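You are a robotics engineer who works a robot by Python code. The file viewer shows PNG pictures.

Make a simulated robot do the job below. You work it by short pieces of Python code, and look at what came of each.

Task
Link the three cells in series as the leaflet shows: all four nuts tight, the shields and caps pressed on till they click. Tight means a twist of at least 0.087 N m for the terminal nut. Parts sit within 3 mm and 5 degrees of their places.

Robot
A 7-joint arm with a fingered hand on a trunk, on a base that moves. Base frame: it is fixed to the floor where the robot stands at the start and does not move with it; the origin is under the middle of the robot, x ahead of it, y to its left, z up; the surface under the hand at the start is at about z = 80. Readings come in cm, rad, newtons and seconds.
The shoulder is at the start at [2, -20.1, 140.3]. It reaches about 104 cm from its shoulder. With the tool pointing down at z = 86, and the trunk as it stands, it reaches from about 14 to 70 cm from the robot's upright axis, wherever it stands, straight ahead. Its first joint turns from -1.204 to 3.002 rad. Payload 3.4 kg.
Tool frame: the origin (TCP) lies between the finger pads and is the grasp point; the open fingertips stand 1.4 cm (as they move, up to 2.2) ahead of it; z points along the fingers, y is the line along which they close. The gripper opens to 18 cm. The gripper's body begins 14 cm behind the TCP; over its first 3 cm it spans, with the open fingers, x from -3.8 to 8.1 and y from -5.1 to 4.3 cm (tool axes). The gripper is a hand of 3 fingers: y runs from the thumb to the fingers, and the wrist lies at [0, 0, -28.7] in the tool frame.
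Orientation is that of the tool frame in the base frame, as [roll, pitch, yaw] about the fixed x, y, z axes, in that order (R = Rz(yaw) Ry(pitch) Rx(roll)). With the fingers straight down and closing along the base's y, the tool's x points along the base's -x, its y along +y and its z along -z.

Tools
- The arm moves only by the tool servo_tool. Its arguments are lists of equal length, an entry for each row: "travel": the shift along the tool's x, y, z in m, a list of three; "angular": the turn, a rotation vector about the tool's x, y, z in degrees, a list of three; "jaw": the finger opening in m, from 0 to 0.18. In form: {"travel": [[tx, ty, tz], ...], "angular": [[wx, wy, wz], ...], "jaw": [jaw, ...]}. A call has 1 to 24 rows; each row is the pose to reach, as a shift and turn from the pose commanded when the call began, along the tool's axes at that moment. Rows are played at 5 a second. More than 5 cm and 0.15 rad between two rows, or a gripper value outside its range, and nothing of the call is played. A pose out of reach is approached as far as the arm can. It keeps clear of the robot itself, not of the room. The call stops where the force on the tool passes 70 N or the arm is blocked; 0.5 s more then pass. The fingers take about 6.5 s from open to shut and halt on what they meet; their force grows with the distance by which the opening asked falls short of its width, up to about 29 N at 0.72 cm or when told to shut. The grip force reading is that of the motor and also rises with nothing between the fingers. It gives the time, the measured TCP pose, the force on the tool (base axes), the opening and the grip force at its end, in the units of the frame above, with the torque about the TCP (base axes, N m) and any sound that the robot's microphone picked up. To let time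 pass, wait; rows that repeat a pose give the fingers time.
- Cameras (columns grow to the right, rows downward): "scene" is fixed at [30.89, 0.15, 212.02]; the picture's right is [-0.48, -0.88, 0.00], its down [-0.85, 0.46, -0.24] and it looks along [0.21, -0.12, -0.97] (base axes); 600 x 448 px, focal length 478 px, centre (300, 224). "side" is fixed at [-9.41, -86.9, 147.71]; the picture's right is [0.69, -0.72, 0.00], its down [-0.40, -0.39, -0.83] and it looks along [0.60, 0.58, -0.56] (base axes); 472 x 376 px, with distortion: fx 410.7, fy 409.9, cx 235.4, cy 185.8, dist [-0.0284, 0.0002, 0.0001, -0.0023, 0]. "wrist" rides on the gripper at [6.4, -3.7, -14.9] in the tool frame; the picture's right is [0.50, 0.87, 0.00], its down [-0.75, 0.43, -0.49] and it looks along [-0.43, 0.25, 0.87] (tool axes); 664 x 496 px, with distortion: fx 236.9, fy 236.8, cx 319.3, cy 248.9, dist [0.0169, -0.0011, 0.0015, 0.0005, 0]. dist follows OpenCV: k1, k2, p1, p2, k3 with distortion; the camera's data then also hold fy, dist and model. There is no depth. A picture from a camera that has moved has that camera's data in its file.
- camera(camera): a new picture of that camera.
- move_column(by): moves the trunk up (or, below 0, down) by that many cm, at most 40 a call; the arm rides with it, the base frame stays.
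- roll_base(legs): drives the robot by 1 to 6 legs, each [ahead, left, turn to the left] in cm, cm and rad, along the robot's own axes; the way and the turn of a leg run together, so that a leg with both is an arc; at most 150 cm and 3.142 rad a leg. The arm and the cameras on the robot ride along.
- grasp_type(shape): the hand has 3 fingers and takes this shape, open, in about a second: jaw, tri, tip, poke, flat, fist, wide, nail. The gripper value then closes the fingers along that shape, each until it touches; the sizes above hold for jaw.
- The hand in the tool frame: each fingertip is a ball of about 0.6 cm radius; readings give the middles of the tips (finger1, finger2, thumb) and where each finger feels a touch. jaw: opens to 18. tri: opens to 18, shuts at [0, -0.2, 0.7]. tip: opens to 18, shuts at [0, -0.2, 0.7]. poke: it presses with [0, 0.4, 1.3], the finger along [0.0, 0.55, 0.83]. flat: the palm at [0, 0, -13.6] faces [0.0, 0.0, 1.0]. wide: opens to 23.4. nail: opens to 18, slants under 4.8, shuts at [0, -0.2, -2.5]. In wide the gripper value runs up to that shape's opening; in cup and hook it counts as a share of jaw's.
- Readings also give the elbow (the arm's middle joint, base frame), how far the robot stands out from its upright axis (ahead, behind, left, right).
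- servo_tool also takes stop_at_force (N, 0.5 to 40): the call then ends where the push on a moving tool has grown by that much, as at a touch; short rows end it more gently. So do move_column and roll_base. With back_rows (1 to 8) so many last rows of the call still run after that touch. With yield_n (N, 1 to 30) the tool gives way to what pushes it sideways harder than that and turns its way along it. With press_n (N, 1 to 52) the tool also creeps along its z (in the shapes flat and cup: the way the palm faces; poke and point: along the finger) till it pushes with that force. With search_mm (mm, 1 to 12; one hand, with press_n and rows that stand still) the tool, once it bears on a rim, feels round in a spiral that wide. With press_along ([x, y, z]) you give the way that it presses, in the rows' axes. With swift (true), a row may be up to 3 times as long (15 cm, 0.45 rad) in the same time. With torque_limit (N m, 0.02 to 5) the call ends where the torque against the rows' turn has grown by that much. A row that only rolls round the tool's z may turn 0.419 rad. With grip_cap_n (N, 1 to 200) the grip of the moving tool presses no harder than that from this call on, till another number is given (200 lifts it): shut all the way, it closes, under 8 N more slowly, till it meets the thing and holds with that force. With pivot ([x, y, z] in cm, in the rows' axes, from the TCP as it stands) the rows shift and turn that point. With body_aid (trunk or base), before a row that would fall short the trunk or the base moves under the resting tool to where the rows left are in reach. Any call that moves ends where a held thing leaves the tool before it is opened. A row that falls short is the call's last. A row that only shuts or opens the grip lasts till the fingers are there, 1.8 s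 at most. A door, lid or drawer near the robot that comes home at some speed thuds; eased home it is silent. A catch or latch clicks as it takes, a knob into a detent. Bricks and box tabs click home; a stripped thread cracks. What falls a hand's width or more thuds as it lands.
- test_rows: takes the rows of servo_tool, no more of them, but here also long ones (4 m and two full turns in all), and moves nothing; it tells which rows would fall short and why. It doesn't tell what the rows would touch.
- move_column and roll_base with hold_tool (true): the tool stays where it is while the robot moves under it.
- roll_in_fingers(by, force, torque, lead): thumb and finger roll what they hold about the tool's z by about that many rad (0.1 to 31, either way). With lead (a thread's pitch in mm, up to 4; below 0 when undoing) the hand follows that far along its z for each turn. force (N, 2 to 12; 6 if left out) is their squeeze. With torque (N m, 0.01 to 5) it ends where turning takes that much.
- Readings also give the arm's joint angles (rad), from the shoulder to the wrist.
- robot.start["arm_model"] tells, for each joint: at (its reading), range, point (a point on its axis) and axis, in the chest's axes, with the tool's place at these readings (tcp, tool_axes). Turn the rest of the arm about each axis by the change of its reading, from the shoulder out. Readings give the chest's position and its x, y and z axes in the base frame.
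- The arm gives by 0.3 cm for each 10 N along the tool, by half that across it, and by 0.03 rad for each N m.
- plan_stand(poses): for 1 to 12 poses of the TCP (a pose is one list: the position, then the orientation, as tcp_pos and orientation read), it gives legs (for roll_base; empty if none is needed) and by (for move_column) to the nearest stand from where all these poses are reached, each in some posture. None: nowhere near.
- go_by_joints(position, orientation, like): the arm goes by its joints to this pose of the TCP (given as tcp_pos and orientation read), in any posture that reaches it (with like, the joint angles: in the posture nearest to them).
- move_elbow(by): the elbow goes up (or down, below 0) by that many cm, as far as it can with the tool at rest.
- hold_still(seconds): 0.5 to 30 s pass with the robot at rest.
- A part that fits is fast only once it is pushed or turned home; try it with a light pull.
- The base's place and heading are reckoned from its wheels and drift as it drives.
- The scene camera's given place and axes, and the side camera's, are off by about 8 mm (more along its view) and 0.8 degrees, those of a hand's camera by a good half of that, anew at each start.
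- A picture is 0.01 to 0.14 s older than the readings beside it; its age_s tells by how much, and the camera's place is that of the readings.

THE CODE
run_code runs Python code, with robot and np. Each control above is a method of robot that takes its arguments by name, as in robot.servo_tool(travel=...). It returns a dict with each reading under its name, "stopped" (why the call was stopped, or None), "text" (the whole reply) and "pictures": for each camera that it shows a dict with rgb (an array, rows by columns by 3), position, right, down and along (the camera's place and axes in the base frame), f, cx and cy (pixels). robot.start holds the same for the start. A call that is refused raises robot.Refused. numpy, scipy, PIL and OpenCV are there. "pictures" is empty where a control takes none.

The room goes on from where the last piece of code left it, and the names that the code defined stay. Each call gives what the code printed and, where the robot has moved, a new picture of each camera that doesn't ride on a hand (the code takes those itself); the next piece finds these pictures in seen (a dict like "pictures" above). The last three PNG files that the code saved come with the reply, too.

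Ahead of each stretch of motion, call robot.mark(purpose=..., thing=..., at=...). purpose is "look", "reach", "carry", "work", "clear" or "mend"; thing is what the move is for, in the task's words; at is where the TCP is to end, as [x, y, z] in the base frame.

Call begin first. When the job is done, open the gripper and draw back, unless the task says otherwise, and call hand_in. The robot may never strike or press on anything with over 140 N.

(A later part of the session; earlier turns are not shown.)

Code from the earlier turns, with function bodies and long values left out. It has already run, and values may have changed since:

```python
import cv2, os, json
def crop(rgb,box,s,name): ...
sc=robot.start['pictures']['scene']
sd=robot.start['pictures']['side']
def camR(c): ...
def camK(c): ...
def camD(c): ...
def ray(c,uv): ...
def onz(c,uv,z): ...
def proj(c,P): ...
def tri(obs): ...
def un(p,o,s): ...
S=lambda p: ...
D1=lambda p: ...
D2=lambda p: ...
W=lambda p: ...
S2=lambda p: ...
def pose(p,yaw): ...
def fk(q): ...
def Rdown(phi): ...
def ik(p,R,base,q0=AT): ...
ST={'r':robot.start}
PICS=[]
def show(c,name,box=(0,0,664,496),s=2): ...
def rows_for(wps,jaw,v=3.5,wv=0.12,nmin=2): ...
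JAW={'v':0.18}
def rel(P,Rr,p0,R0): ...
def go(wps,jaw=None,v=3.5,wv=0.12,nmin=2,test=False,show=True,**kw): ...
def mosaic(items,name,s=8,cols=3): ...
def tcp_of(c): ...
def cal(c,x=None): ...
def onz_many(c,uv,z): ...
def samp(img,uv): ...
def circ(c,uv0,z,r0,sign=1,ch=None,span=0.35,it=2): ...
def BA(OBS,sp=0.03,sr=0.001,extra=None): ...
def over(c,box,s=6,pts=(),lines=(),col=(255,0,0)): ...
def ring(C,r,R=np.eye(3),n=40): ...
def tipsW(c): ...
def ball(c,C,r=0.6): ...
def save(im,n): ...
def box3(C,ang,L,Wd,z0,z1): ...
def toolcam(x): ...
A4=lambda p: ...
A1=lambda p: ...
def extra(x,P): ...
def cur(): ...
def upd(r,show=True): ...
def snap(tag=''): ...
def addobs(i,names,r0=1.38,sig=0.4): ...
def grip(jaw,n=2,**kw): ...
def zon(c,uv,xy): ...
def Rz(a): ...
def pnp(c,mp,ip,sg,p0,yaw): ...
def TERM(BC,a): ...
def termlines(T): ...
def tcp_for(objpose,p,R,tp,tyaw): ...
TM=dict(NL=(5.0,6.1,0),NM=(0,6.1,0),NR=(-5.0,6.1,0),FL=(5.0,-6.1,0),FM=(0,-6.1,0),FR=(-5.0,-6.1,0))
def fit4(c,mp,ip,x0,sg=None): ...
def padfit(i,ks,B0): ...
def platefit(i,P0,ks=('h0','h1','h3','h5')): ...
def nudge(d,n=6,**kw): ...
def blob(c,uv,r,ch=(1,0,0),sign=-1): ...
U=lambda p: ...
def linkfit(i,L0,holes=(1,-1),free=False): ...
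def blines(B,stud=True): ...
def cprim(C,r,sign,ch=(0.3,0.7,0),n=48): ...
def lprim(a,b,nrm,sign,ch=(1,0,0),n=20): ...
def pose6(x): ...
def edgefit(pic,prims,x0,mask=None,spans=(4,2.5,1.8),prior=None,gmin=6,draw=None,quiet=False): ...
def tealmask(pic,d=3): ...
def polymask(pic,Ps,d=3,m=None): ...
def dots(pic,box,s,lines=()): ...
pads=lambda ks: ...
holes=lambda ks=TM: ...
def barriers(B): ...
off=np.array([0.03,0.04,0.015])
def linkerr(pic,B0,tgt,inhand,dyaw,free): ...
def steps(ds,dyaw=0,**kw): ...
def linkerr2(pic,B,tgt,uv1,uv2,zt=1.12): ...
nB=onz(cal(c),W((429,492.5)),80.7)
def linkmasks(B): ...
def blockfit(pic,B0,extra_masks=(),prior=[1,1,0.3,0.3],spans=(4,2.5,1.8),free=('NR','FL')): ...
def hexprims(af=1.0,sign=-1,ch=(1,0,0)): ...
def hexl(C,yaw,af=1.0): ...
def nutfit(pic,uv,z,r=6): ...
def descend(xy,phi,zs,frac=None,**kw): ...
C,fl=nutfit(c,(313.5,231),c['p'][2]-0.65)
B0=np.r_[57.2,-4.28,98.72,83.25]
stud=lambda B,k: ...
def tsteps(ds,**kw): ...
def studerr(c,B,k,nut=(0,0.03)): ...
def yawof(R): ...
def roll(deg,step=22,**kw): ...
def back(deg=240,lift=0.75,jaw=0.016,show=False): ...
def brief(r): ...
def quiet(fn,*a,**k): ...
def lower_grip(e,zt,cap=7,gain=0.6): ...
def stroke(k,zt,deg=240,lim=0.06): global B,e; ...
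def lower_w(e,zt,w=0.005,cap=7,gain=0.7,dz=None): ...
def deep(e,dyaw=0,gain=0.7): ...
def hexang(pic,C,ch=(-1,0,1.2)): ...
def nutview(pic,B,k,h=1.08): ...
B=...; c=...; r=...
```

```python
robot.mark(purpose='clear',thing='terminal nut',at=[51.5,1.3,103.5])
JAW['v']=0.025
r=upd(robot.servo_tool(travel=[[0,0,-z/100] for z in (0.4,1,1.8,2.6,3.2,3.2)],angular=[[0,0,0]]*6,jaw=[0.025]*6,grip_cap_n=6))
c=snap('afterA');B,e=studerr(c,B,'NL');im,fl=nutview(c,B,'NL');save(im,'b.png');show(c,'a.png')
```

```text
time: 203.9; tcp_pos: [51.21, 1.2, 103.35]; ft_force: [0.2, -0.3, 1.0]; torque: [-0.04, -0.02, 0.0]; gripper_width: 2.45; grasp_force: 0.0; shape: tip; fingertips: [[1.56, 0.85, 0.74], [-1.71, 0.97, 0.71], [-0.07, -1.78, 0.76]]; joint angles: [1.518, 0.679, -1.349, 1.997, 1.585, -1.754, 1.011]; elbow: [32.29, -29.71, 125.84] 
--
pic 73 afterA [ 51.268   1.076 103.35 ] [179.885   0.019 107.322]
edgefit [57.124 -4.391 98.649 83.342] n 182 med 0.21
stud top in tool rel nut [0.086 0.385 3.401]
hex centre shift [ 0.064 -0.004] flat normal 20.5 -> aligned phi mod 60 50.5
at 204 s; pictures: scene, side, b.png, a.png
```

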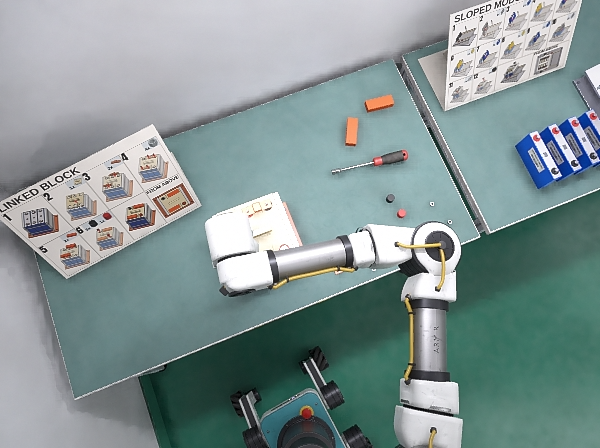

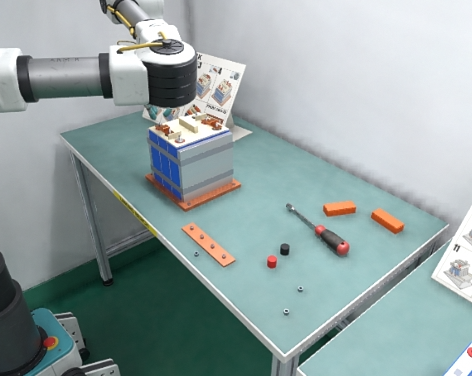

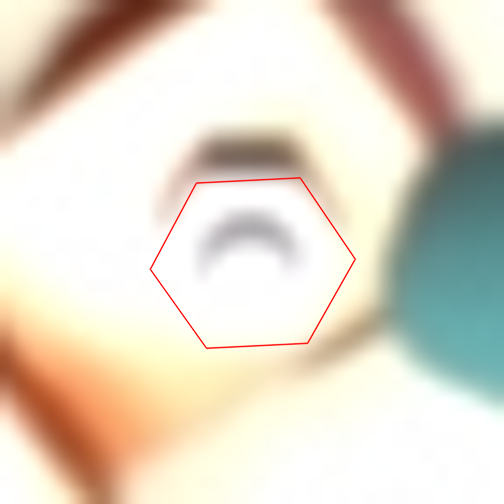

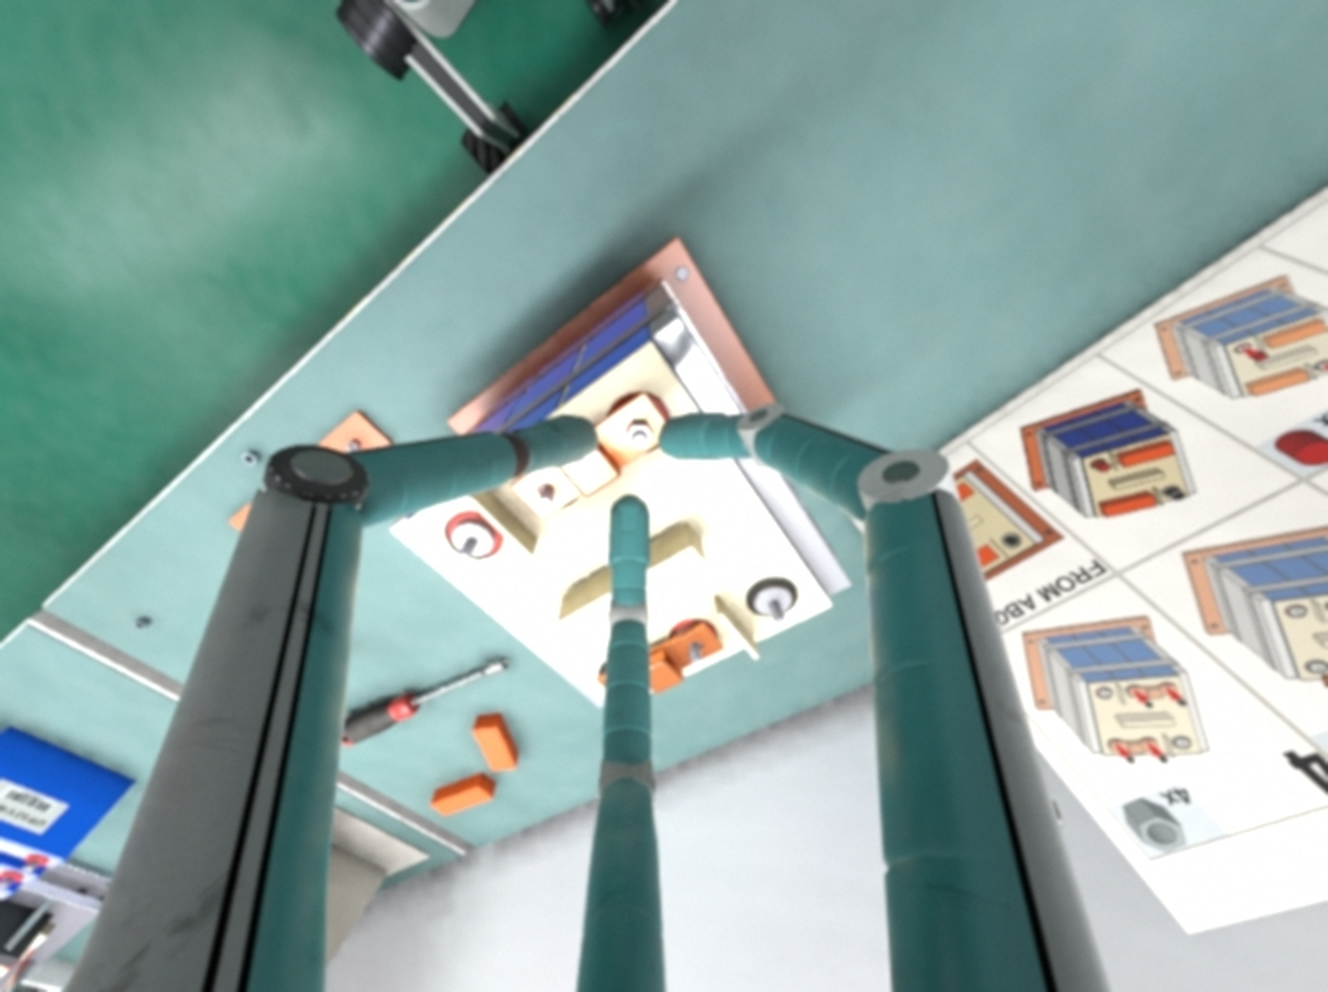

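```python
def hover_nut(n,phi,via):
    global C,fl
    robot.mark(purpose='reach',thing='terminal nut',at=[n[0],n[1],81.5])
    r=go(via+[((n[0],n[1],90),phi),((n[0],n[1],84.5),phi)],jaw=0.025,v=3.5,wv=0.135,show=False);brief(r)
    c=snap('nuthover');uv=proj(cal(c),np.r_[n[:2],80.87])[0]
    g=cv2.GaussianBlur(c['rgb'][...,0].astype(float),(0,0),1.8)-cv2.GaussianBlur(c['rgb'][...,0].astype(float),(0,0),4)
    u,v=np.round(uv).astype(int);k=np.unravel_index(g[v-10:v+11,u-9:u+10].argmin(),(21,19))
    C,fl=nutfit(c,(u-9+k[1],v-10+k[0]),80.87)
    save(over(c,(286,188,346,248),12,(),[hexl(C,fl)]),'a.png')
hover_nut(nB,270,[((48,-4,104),135),((41,-19,101),205)])
```

```text
t 209.8 F [0.6, -0.2, 0.2] T [0.01, 0.01, 0.01] w 2.45 g 0.0 q7 -2.344 elb 124.79 stop None []
pic 74 nuthover [ 36.592 -29.429  84.474] [179.892   0.151 -90.178]
nut [ 36.725 -29.463  80.87 ] hole r 0.286 outer 0.55 flat normal 37.5 strength 2.7 tool [ 0.042 -0.141  3.604]
at 210 s; pictures: scene, side, a.png
```

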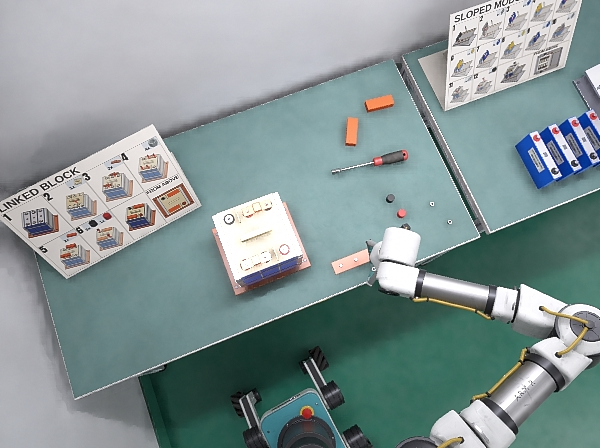

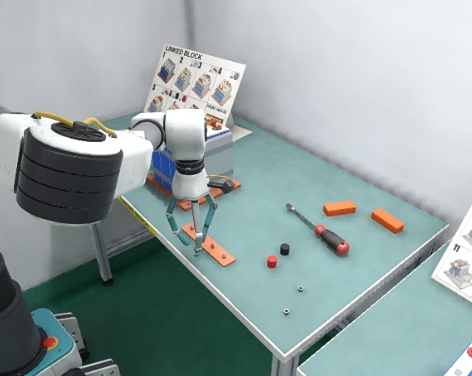

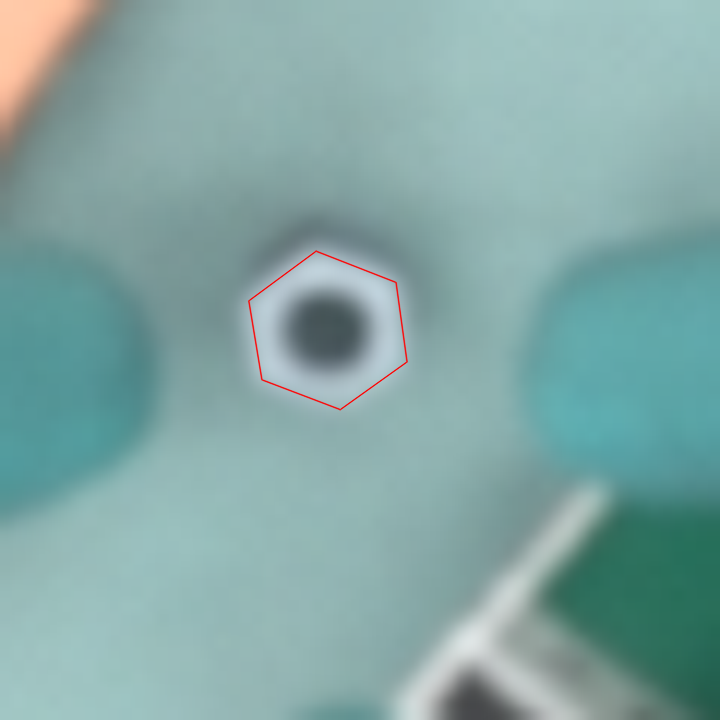

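```python
def pick_nut(phi):
    global C,fl
    p,R=cur();JAW['v']=0.02
    r=quiet(descend,p[:2]+0.85*(C[:2]-p[:2]),phi,[84.2,83.6,83.0,82.5,82.05,81.75,81.5,81.3,81.1,80.95],frac=[.25,.5,.75]+[1]*7,stop_at_force=3);brief(r);print(r.get('touch'))
    c=snap('nutdown');C,fl=nutfit(c,proj(cal(c),np.r_[C[:2],c['p'][2]-0.62])[0],c['p'][2]-0.62)
    d=c['R'].T@(C-c['p'])
    if not r['stopped'] or c['p'][2]>81.75 or np.hypot(*d[:2])>0.3: print('CHECK');show(c,'a.png',(270,190,360,280),10);return False
    r=quiet(grip,0.0,3,grip_cap_n=6);brief(r);print(r['fingertips'],r.get('touch'))
    return 0.6<r['gripper_width']<1.2
def carry_nut(k,phi,via):
    global B,e
    t=stud(B0,k);robot.mark(purpose='carry',thing='terminal nut',at=[t[0],t[1],100.7])
    p,R=cur()
    r=go([(p+[0,0,3],R)]+via+[((t[0]-0.5,t[1]-0.9,104),phi),((t[0],t[1],102.8),phi)],v=3.2,show=False);brief(r)
    c=snap('nutover');B,e=studerr(c,B0,k);save(dots(c,(100,0,560,400),3,blines(B)),'b.png')
B0=np.r_[57.07,-4.35,98.65,83.3]
if pick_nut(247.5): carry_nut('NM',320,[((37.5,-28,97),265),((44,-15,104),295)])
```

```text
t 212.3 F [-1.0, -1.2, 1.8] T [-0.03, 0.03, 0.02] w 1.87 g 0.0 q7 -1.948 elb 123.44 stop stopped in row 10: the force on the tool changed by as much as was asked; the commanded pose now lies on the row's line, as far along as the tool got []
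[[1.42, 0.83, 1.46], None, None]
pic 75 nutdown [ 36.631 -29.381  81.379] [ 179.963   -0.213 -112.349]
nut [ 36.545 -29.293  80.759] hole r 0.297 outer 0.56 flat normal 37.2 strength 5.5 tool [-0.051  0.113  0.62 ]
t 213.7 F [0.0, 0.0, 0.9] T [0.02, 0.01, -0.02] w 0.45 g 6.2 q7 -1.948 elb 123.44 stop None []
[[0.98, 0.54, 0.74], [-0.83, 0.47, 0.69], [-0.01, -0.69, 0.7]] [[0.54, 0.28, 0.74], [-0.46, 0.33, 0.71], [-0.03, -0.37, 0.72]]
at 214 s; pictures: scene, side
```

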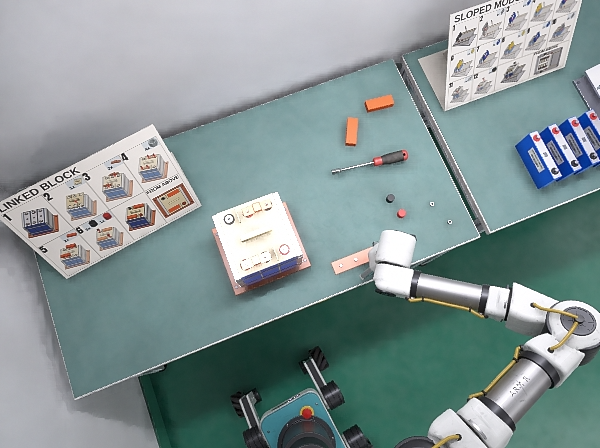

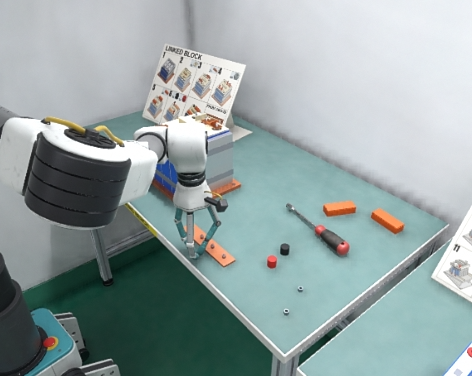

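```python
c=snap('nutgrip');C,_=nutfit(c,(315,231.5),c['p'][2]-0.62);IH=(c['R'].T@(C-c['p']))[:2];print(IH,np.mean(ST['r']['fingertips'],0))
im0=over(c,(294,210,334,250),14,(),[hexl(C,yawof(c['R'])+30)])
carry_nut('NM',320,[((37.5,-28,97),265),((44,-15,104),295)])
c=PICS[-1];print(np.mean(ST['r']['fingertips'],0))
save(np.hstack([im0,over(c,(294,210,334,250),14,(),[hexl(c['p']+c['R']@[IH[0],IH[1],0.62],yawof(c['R'])+30)])]),'c.png')
```

```text
pic 76 nutgrip [ 36.666 -29.347  81.376] [ 179.969   -0.147 -112.319]
nut [ 36.44  -29.295  80.756] hole r 0.287 outer 0.51 flat normal 10.7 strength 0.8 tool [0.036 0.228 0.62 ]
[0.036 0.228] [0.047 0.107 0.71 ]
t 217.7 F [0.0, 0.1, -0.6] T [0.0, -0.02, -0.03] w 0.51 g 5.7 q7 -2.78 elb 124.11 stop None []
pic 77 nutover [ 51.19   -3.852 102.942] [-179.839   -0.431  -39.912]
edgefit [57.252 -4.437 98.67  83.318] n 161 med 0.11
stud top in tool rel nut [-0.099 -0.119  2.971]
[0.047 0.107 0.71 ]
at 218 s; pictures: scene, side, a.png, b.png, c.png
```

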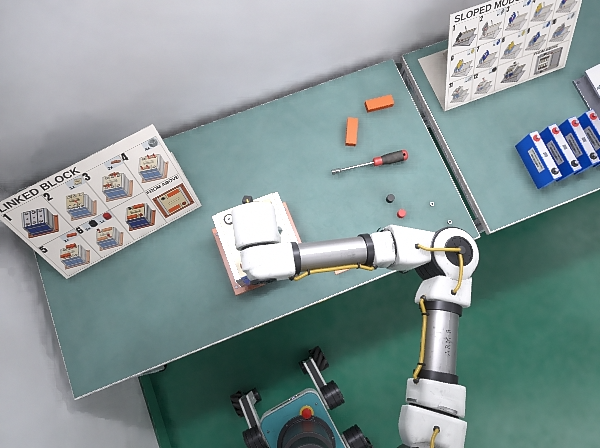

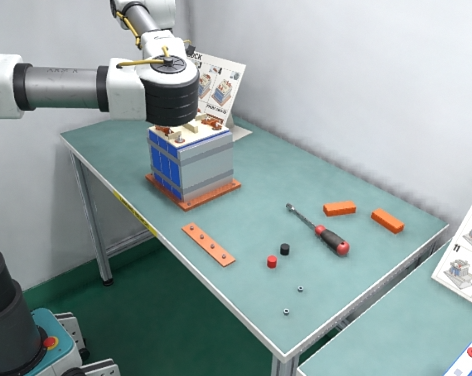

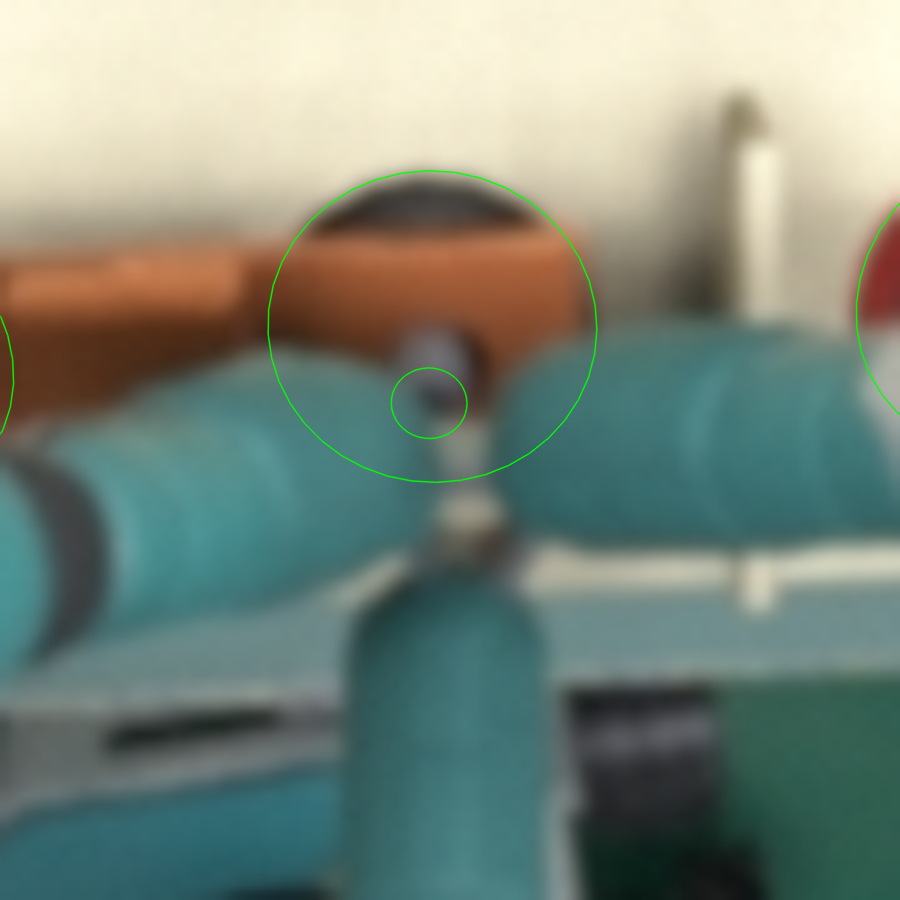

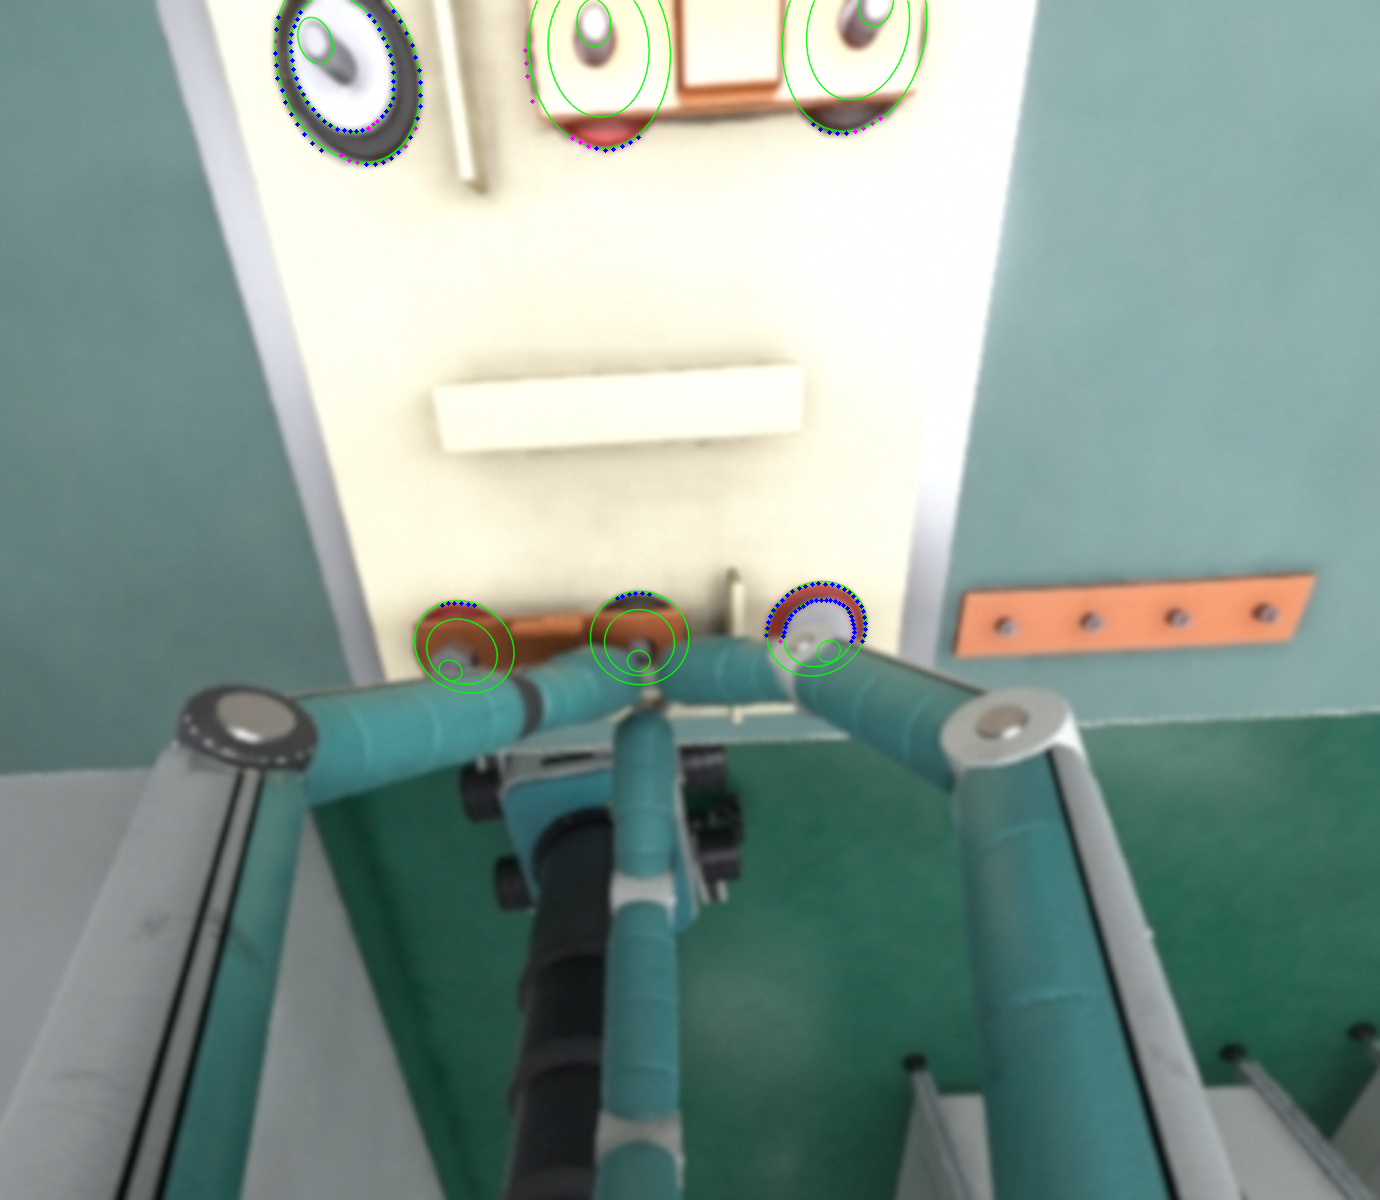

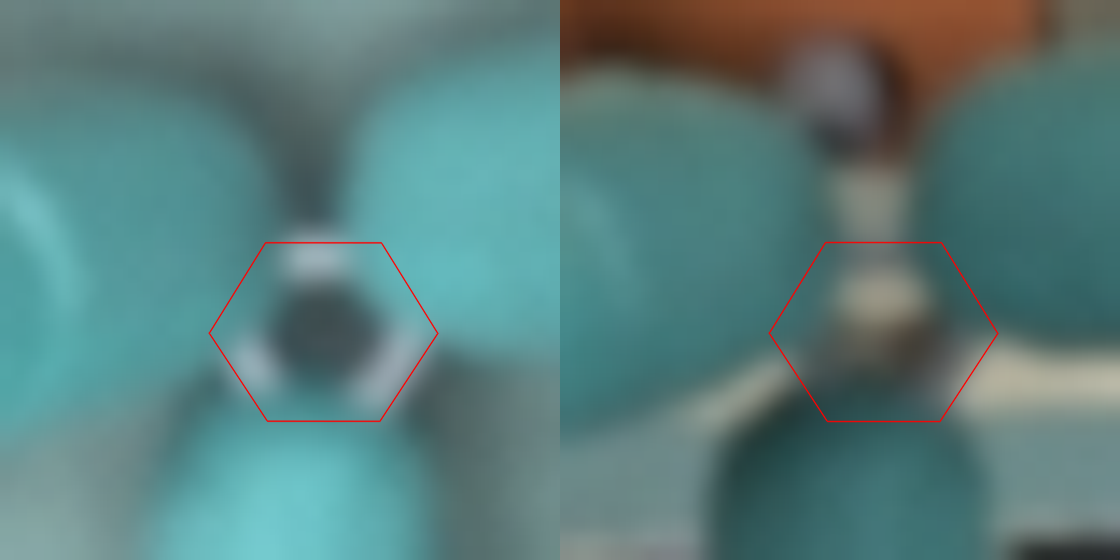

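```python
def set_nut(k):
    global B,e
    c=PICS[-1];B,e=quiet(studerr,c,B,k,IH)
    r=quiet(tsteps,[(0.85*e[0],0.85*e[1],z*(e[2]-1.65)) for z in (0.3,0.7,1)]);brief(r)
    c=snap('nutover2');B,e=studerr(c,B,k,IH)
    if np.hypot(*e[:2])>0.3: print('CHECK');return
    zs=np.r_[0,np.arange(0.1,e[2]-0.5,0.13)]
    r=quiet(tsteps,[(0.7*e[0],0.7*e[1],z) for z in zs],stop_at_force=2.5);brief(r);print(r['fingertips'],r.get('touch'))
    c=snap('nuton');B,e=studerr(c,B,k,IH)
IH=np.array([0.04,0.2])
set_nut('NM')
```

```text
t 218.8 F [-0.3, 0.2, -0.1] T [0.02, 0.03, 0.0] w 0.4 g 6.2 q7 -2.779 elb 123.04 stop None []
pic 78 nutover2 [ 51.119  -3.565 101.637] [-179.947   -0.353  -40.037]
edgefit [57.125 -4.449 98.655 83.274] n 135 med 0.2
stud top in tool rel nut [ 0.019 -0.035  1.683]
t 221.3 F [-1.3, -1.0, 1.5] T [-0.03, -0.01, 0.0] w 0.4 g 6.0 q7 -2.782 elb 122.98 stop stopped in row 10: the force on the tool changed by as much as was asked; the commanded pose now lies on the row's line, as far along as the tool got []
[[0.96, 0.51, 0.79], [-0.9, 0.54, 0.71], [-0.01, -0.69, 0.7]] [[0.54, 0.27, 0.86], [-0.44, 0.28, 0.71], [-0.18, -0.61, 0.81]]
pic 79 nuton [ 51.09   -3.555 100.73 ] [-179.851   -0.278  -40.023]
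edgefit [57.075 -4.455 98.642 83.355] n 123 med 0.2
stud top in tool rel nut [ 0.024 -0.002  0.787]
at 221 s; pictures: scene, side, a.png
```

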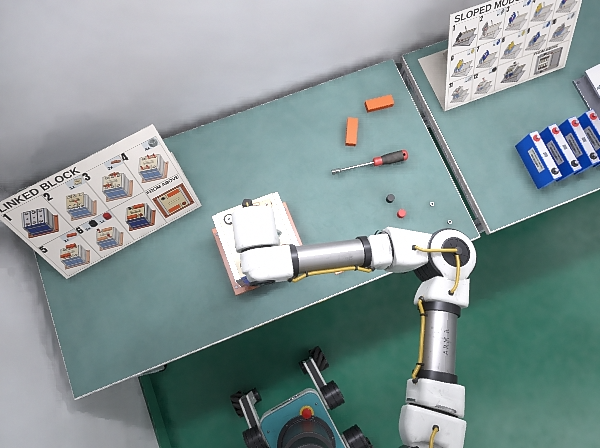

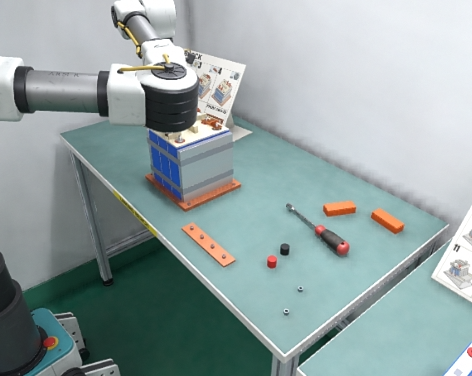

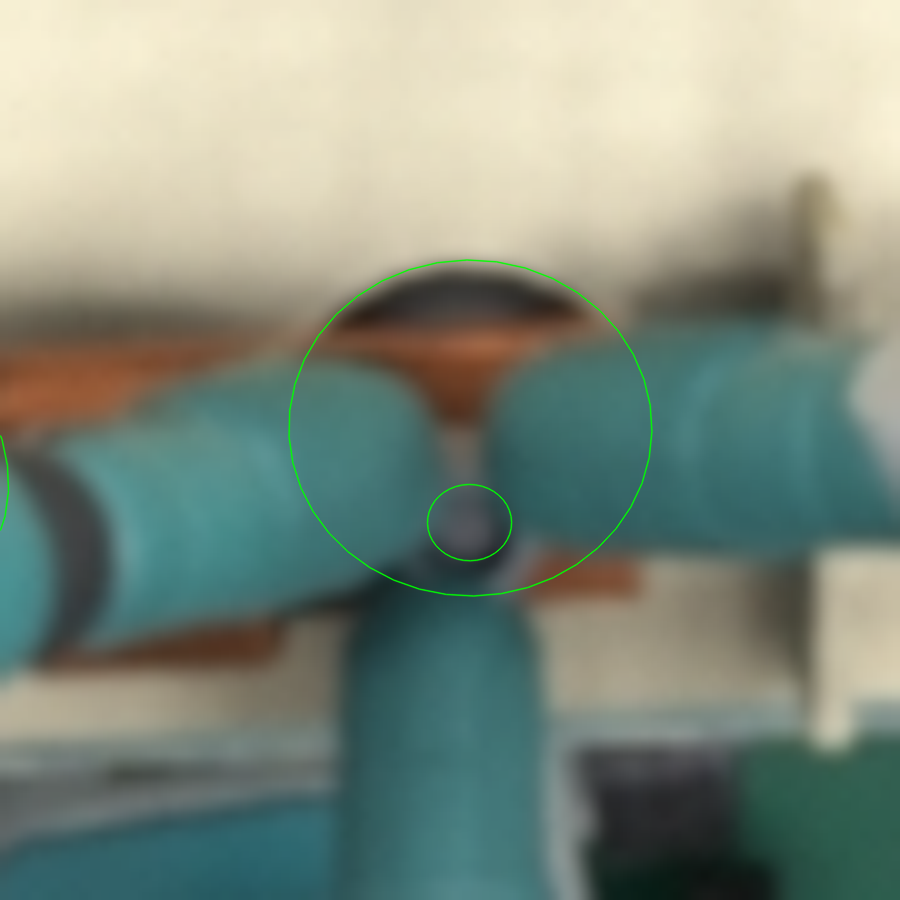

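```python
def first_stroke(k,deg):
    t=stud(B,k);robot.mark(purpose='work',thing='terminal nut',at=[t[0],t[1],100.6])
    d=[0.8*IH[0]/100,0.8*(IH[1]-0.03)/100,0];n=int(np.ceil(deg/18));a=np.r_[0,np.linspace(0,deg,n+1)]
    r=upd(robot.servo_tool(travel=[d]*len(a),angular=[[0,0,float(x)] for x in a],jaw=[0]*len(a),press_n=2.5,torque_limit=0.08,grip_cap_n=5),False);brief(r);print(r['fingertips'],r.get('touch'));return r
VIEWS=[]
def next_stroke(k,phi0,deg,zt=0.68,cap=3):
    global B,e
    p,R=cur();back((phi0-yawof(R))%360,0.7,0.014)
    c=snap('top');B,e=studerr(c,B,k);im,f_=nutview(c,B,k,1.25);VIEWS.append(im)
    lower_w(e,zt,0.003,cap)
    r=quiet(roll,deg,18,torque_limit=0.07);brief(r);print(r['fingertips'],r.get('touch'));return r
r=first_stroke('NM',315)
if not r['stopped']: r=next_stroke('NM',320,315)
c=snap('stroke');B,e=studerr(c,B,'NM');save(np.hstack(VIEWS),'b.png')
```

```text
t 225.9 F [-1.8, -0.3, 2.9] T [0.01, -0.03, 0.01] w 0.58 g 5.1 q7 2.7 elb 117.64 stop None []
[[0.8, 0.52, 0.69], [-0.86, 0.47, 0.75], [-0.07, -0.79, 0.6]] [[0.55, 0.33, 0.71], [-0.55, 0.13, 0.67], [0.1, -0.51, 0.8]]
t 230.7 F [0.4, -0.7, -0.2] T [-0.01, 0.02, -0.03] w 1.31 g 0.0 q7 -2.786 elb 123.96 stop None []
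pic 80 top [ 51.086  -3.517 101.243] [-179.717   -0.078  -39.76 ]
edgefit [57.092 -4.361 98.647 83.649] n 120 med 0.19
stud top in tool rel nut [0.063 0.142 1.295]
hex centre shift [-0.082  0.038] flat normal 24.6 -> aligned phi mod 60 54.6
t 232.4 F [1.2, -1.2, 1.0] T [0.01, 0.03, -0.02] w 0.66 g 2.8 q7 -2.784 elb 123.53 stop None []
[[0.91, 0.49, 0.72], [-0.89, 0.5, 0.71], [-0.01, -0.92, 0.66]] [[0.42, 0.22, 0.68], [-0.55, 0.37, 0.72], [-0.14, -0.49, 0.76]]
t 234.0 F [-0.4, -1.9, 1.8] T [-0.04, 0.03, 0.03] w 0.65 g 3.3 q7 -1.55 elb 123.34 stop stopped in row 6: the torque grew by the amount asked; the commanded pose is now the measured one []
[[0.69, 0.47, 0.77], [-0.63, 0.84, 0.74], [-0.13, -1.03, 0.64]] [[0.29, 0.24, 0.74], [-0.59, 0.34, 0.72], [-0.13, -0.58, 0.63]]
pic 81 stroke [ 50.857  -3.833 100.586] [-179.946   -0.096 -110.714]
edgefit [57.306 -4.469 98.63  83.835] n 136 med 0.2
stud top in tool rel nut [-0.155 -0.382  0.655]
at 234 s; pictures: scene, side, a.png, b.png
```

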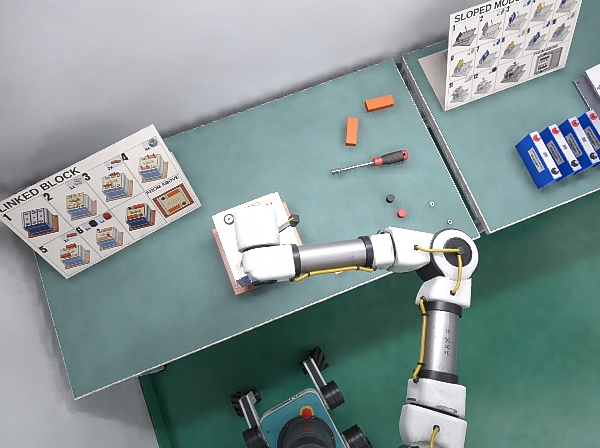

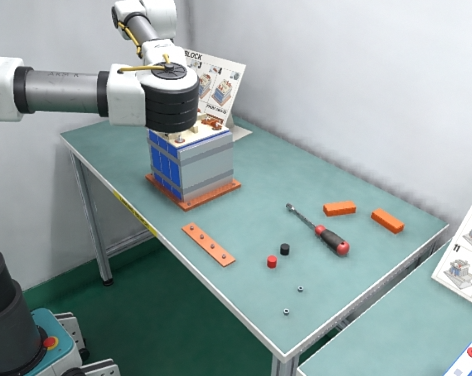

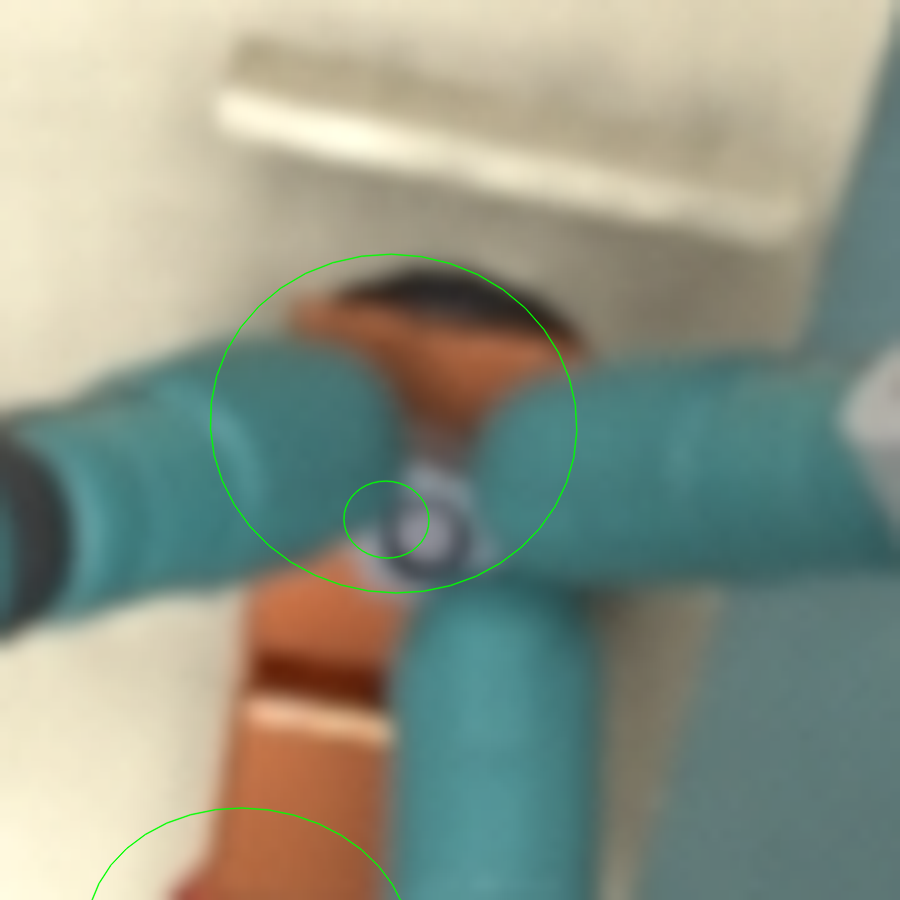

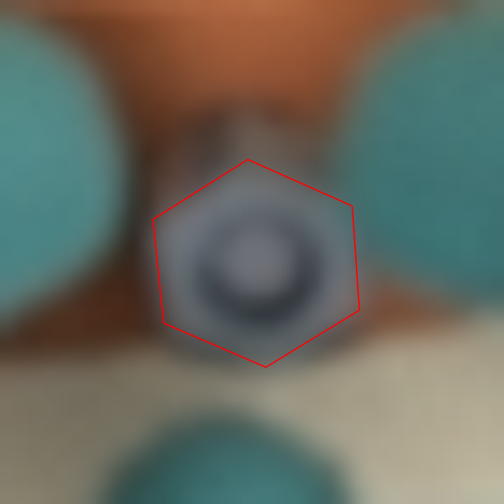

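```python
def plate_edges():
    z=-0.3;o=off*[1,1,0];L=7.36;Wd=8.6
    return [lprim(np.array([L,Wd*s_,z])+o,np.array([-L,Wd*s_,z])+o,(0,s_,0),-1,(1,0,0),30) for s_ in (1,-1)]
def coarse(pic,B,prims,m,rng=0.5):
    c=cal(pic);rgb=pic['rgb'].astype(float);best=(-1e9,None)
    P=np.vstack([q[0] for q in prims]);N=np.vstack([q[1] for q in prims]);S_=np.concatenate([[q[2]]*len(q[0]) for q in prims])
    g=np.log(rgb[...,:2].mean(2)+20);R=Rz(B[3]);mf=m.astype(float)
    for dx in np.arange(-rng,rng+.01,0.07):
        for dy in np.arange(-rng,rng+.01,0.07):
            t=B[:3]+[dx,dy,0];a=proj(c,(P+0.1*N)@R.T+t);b=proj(c,(P-0.1*N)@R.T+t)
            ok=(samp(mf,(a+b)/2)<0.01)
            s_=(np.clip(S_*(samp(g,a)-samp(g,b)),-0.1,0.6)*ok).sum()
            if s_>best[0]: best=(s_,t)
    return np.r_[best[1],B[3]]
def fingermask(pic):
    m=np.zeros(pic['rgb'].shape[:2],np.uint8);uv=proj(cal(pic),tipsW(pic));r=np.hypot(*pic['tips'][:,:2].T).mean()
    kl=np.interp(r,[0.9,1.85,2.6,4.1,9.6],[170,158,143,113,80]);kr=np.interp(r,[0.9,1.85,2.6,4.1,9.6],[437,452,468,494,528])
    for tip,k,x2 in [(uv[2],(kl,238),kl-45),(uv[0],(kr,240),kr+45)]:
        cv2.line(m,tuple(tip.astype(int).tolist()),(int(k[0]),245),1,26);cv2.line(m,(int(k[0]),250),(int(x2),496),1,66)
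        mid=(tip*0.65+np.array(k)*0.35-[0,10]).astype(int);cv2.circle(m,tuple(mid.tolist()),14,1,-1)
    cv2.line(m,tuple(uv[1].astype(int).tolist()),(312,496),1,26)
    return m
def blockfit(pic,Bi,extra_masks=(),prior=[1,1,0.25,0.12],spans=(2.5,1.8),free=('NR','FL'),hk=TM):
    Bi=np.r_[B0[:3]*0.5+Bi[:3]*0.5,B0[3]]
    fm=fingermask(pic);pr=holes(hk)+pads(free)
    Bi=coarse(pic,Bi,pr+plate_edges(),polymask(pic,barriers(Bi)+list(extra_masks),0,fm))
    m=polymask(pic,barriers(Bi)+linkmasks(Bi)+list(extra_masks),1,fm)
    return edgefit(pic,pr+plate_edges(),Bi,m,prior=prior,spans=spans)
for i in (37,42,60,77,79,80,81):
    Bt,et=studerr(PICS[i],B0,'NL' if i<70 else 'NM')
B=Bt;save(dots(PICS[81],(0,0,664,496),2,blines(B)),'b.png')
im=PICS[81]['rgb'].copy();im[fingermask(PICS[81])>0,0]=200;save(im,'c.png')
```

```text
edgefit [57.001 -4.165 98.678 83.25 ] n 180 med 0.22
stud top in tool rel nut [ 0.173 -0.206  2.999]
edgefit [57.039 -4.387 98.579 83.445] n 261 med 0.2
stud top in tool rel nut [ 0.068 -0.057  1.386]
edgefit [57.019 -4.313 98.703 83.402] n 159 med 0.22
stud top in tool rel nut [ 0.126 -0.136  1.265]
edgefit [57.252 -4.437 98.669 83.313] n 152 med 0.15
stud top in tool rel nut [-0.1   -0.12   2.972]
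edgefit [57.075 -4.456 98.645 83.34 ] n 130 med 0.21
stud top in tool rel nut [0.064 0.167 0.784]
edgefit [57.09  -4.362 98.657 83.62 ] n 125 med 0.15
stud top in tool rel nut [0.06  0.142 1.286]
edgefit [57.343 -4.526 98.635 83.348] n 128 med 0.2
stud top in tool rel nut [-0.165 -0.424  0.651]
at 234 s; pictures: a.png, b.png, c.png
```

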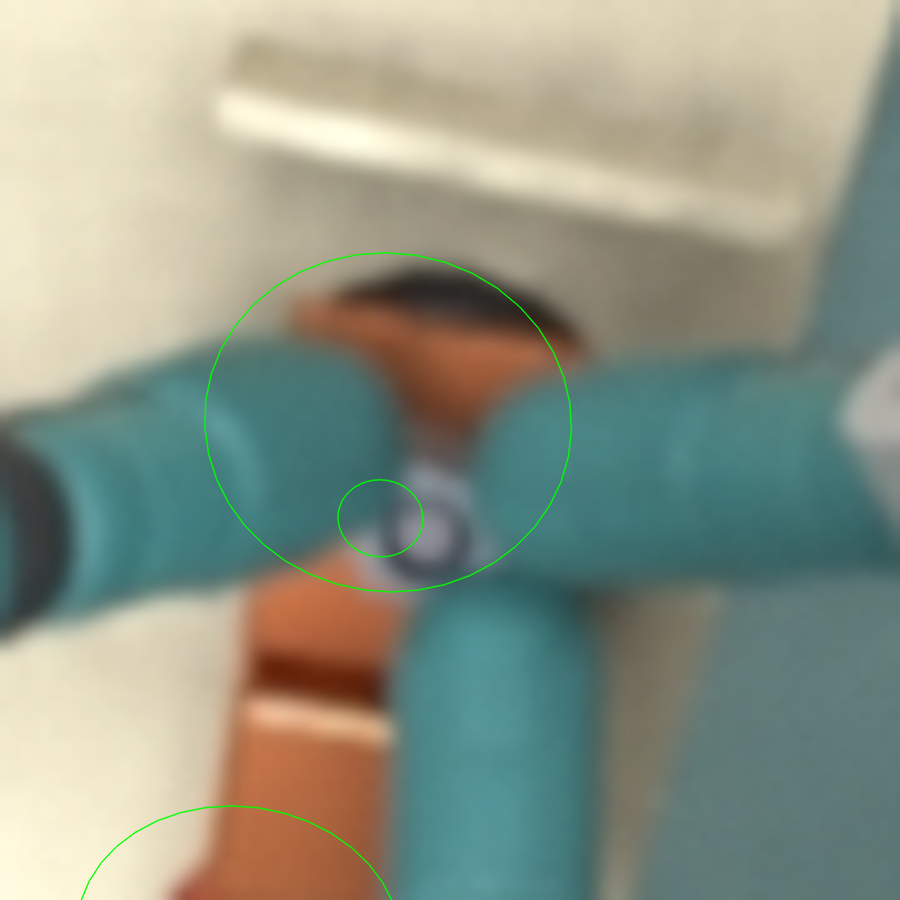

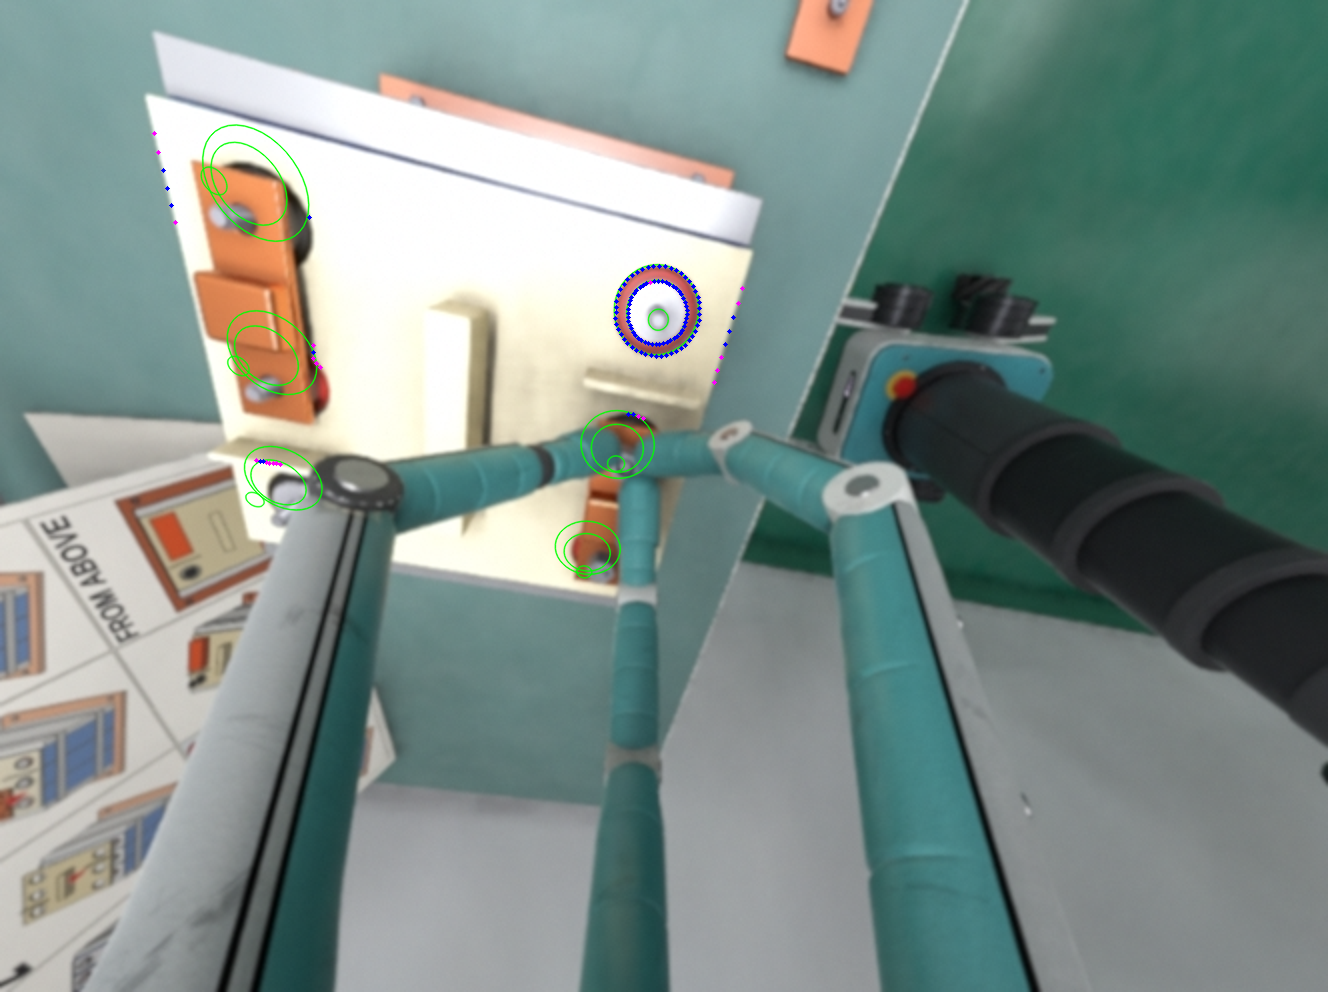

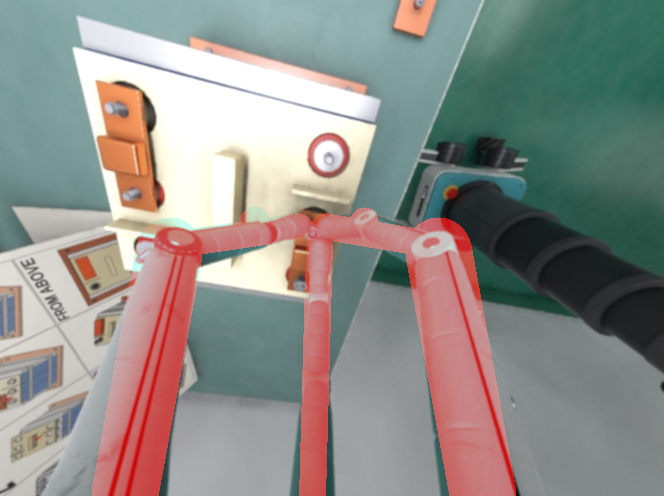

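```python
c=snap('again');print(c['age_s'],PICS[81]['age_s']);B,e=studerr(c,B0,'NM');save(dots(c,(0,0,664,496),2,blines(B)),'b.png')
mosaic([(sc,(195,175,325,305)),(seen['scene'],(195,175,325,305)),(sd,(130,100,260,230)),(seen['side'],(130,100,260,230))],'c.png',5,2)
```

```text
pic 82 again [ 50.857  -3.833 100.586] [-179.946   -0.096 -110.714]
0.105 0.105
edgefit [57.34  -4.524 98.638 83.372] n 127 med 0.2
stud top in tool rel nut [-0.164 -0.421  0.648]
at 234 s; pictures: a.png, b.png, c.png
```

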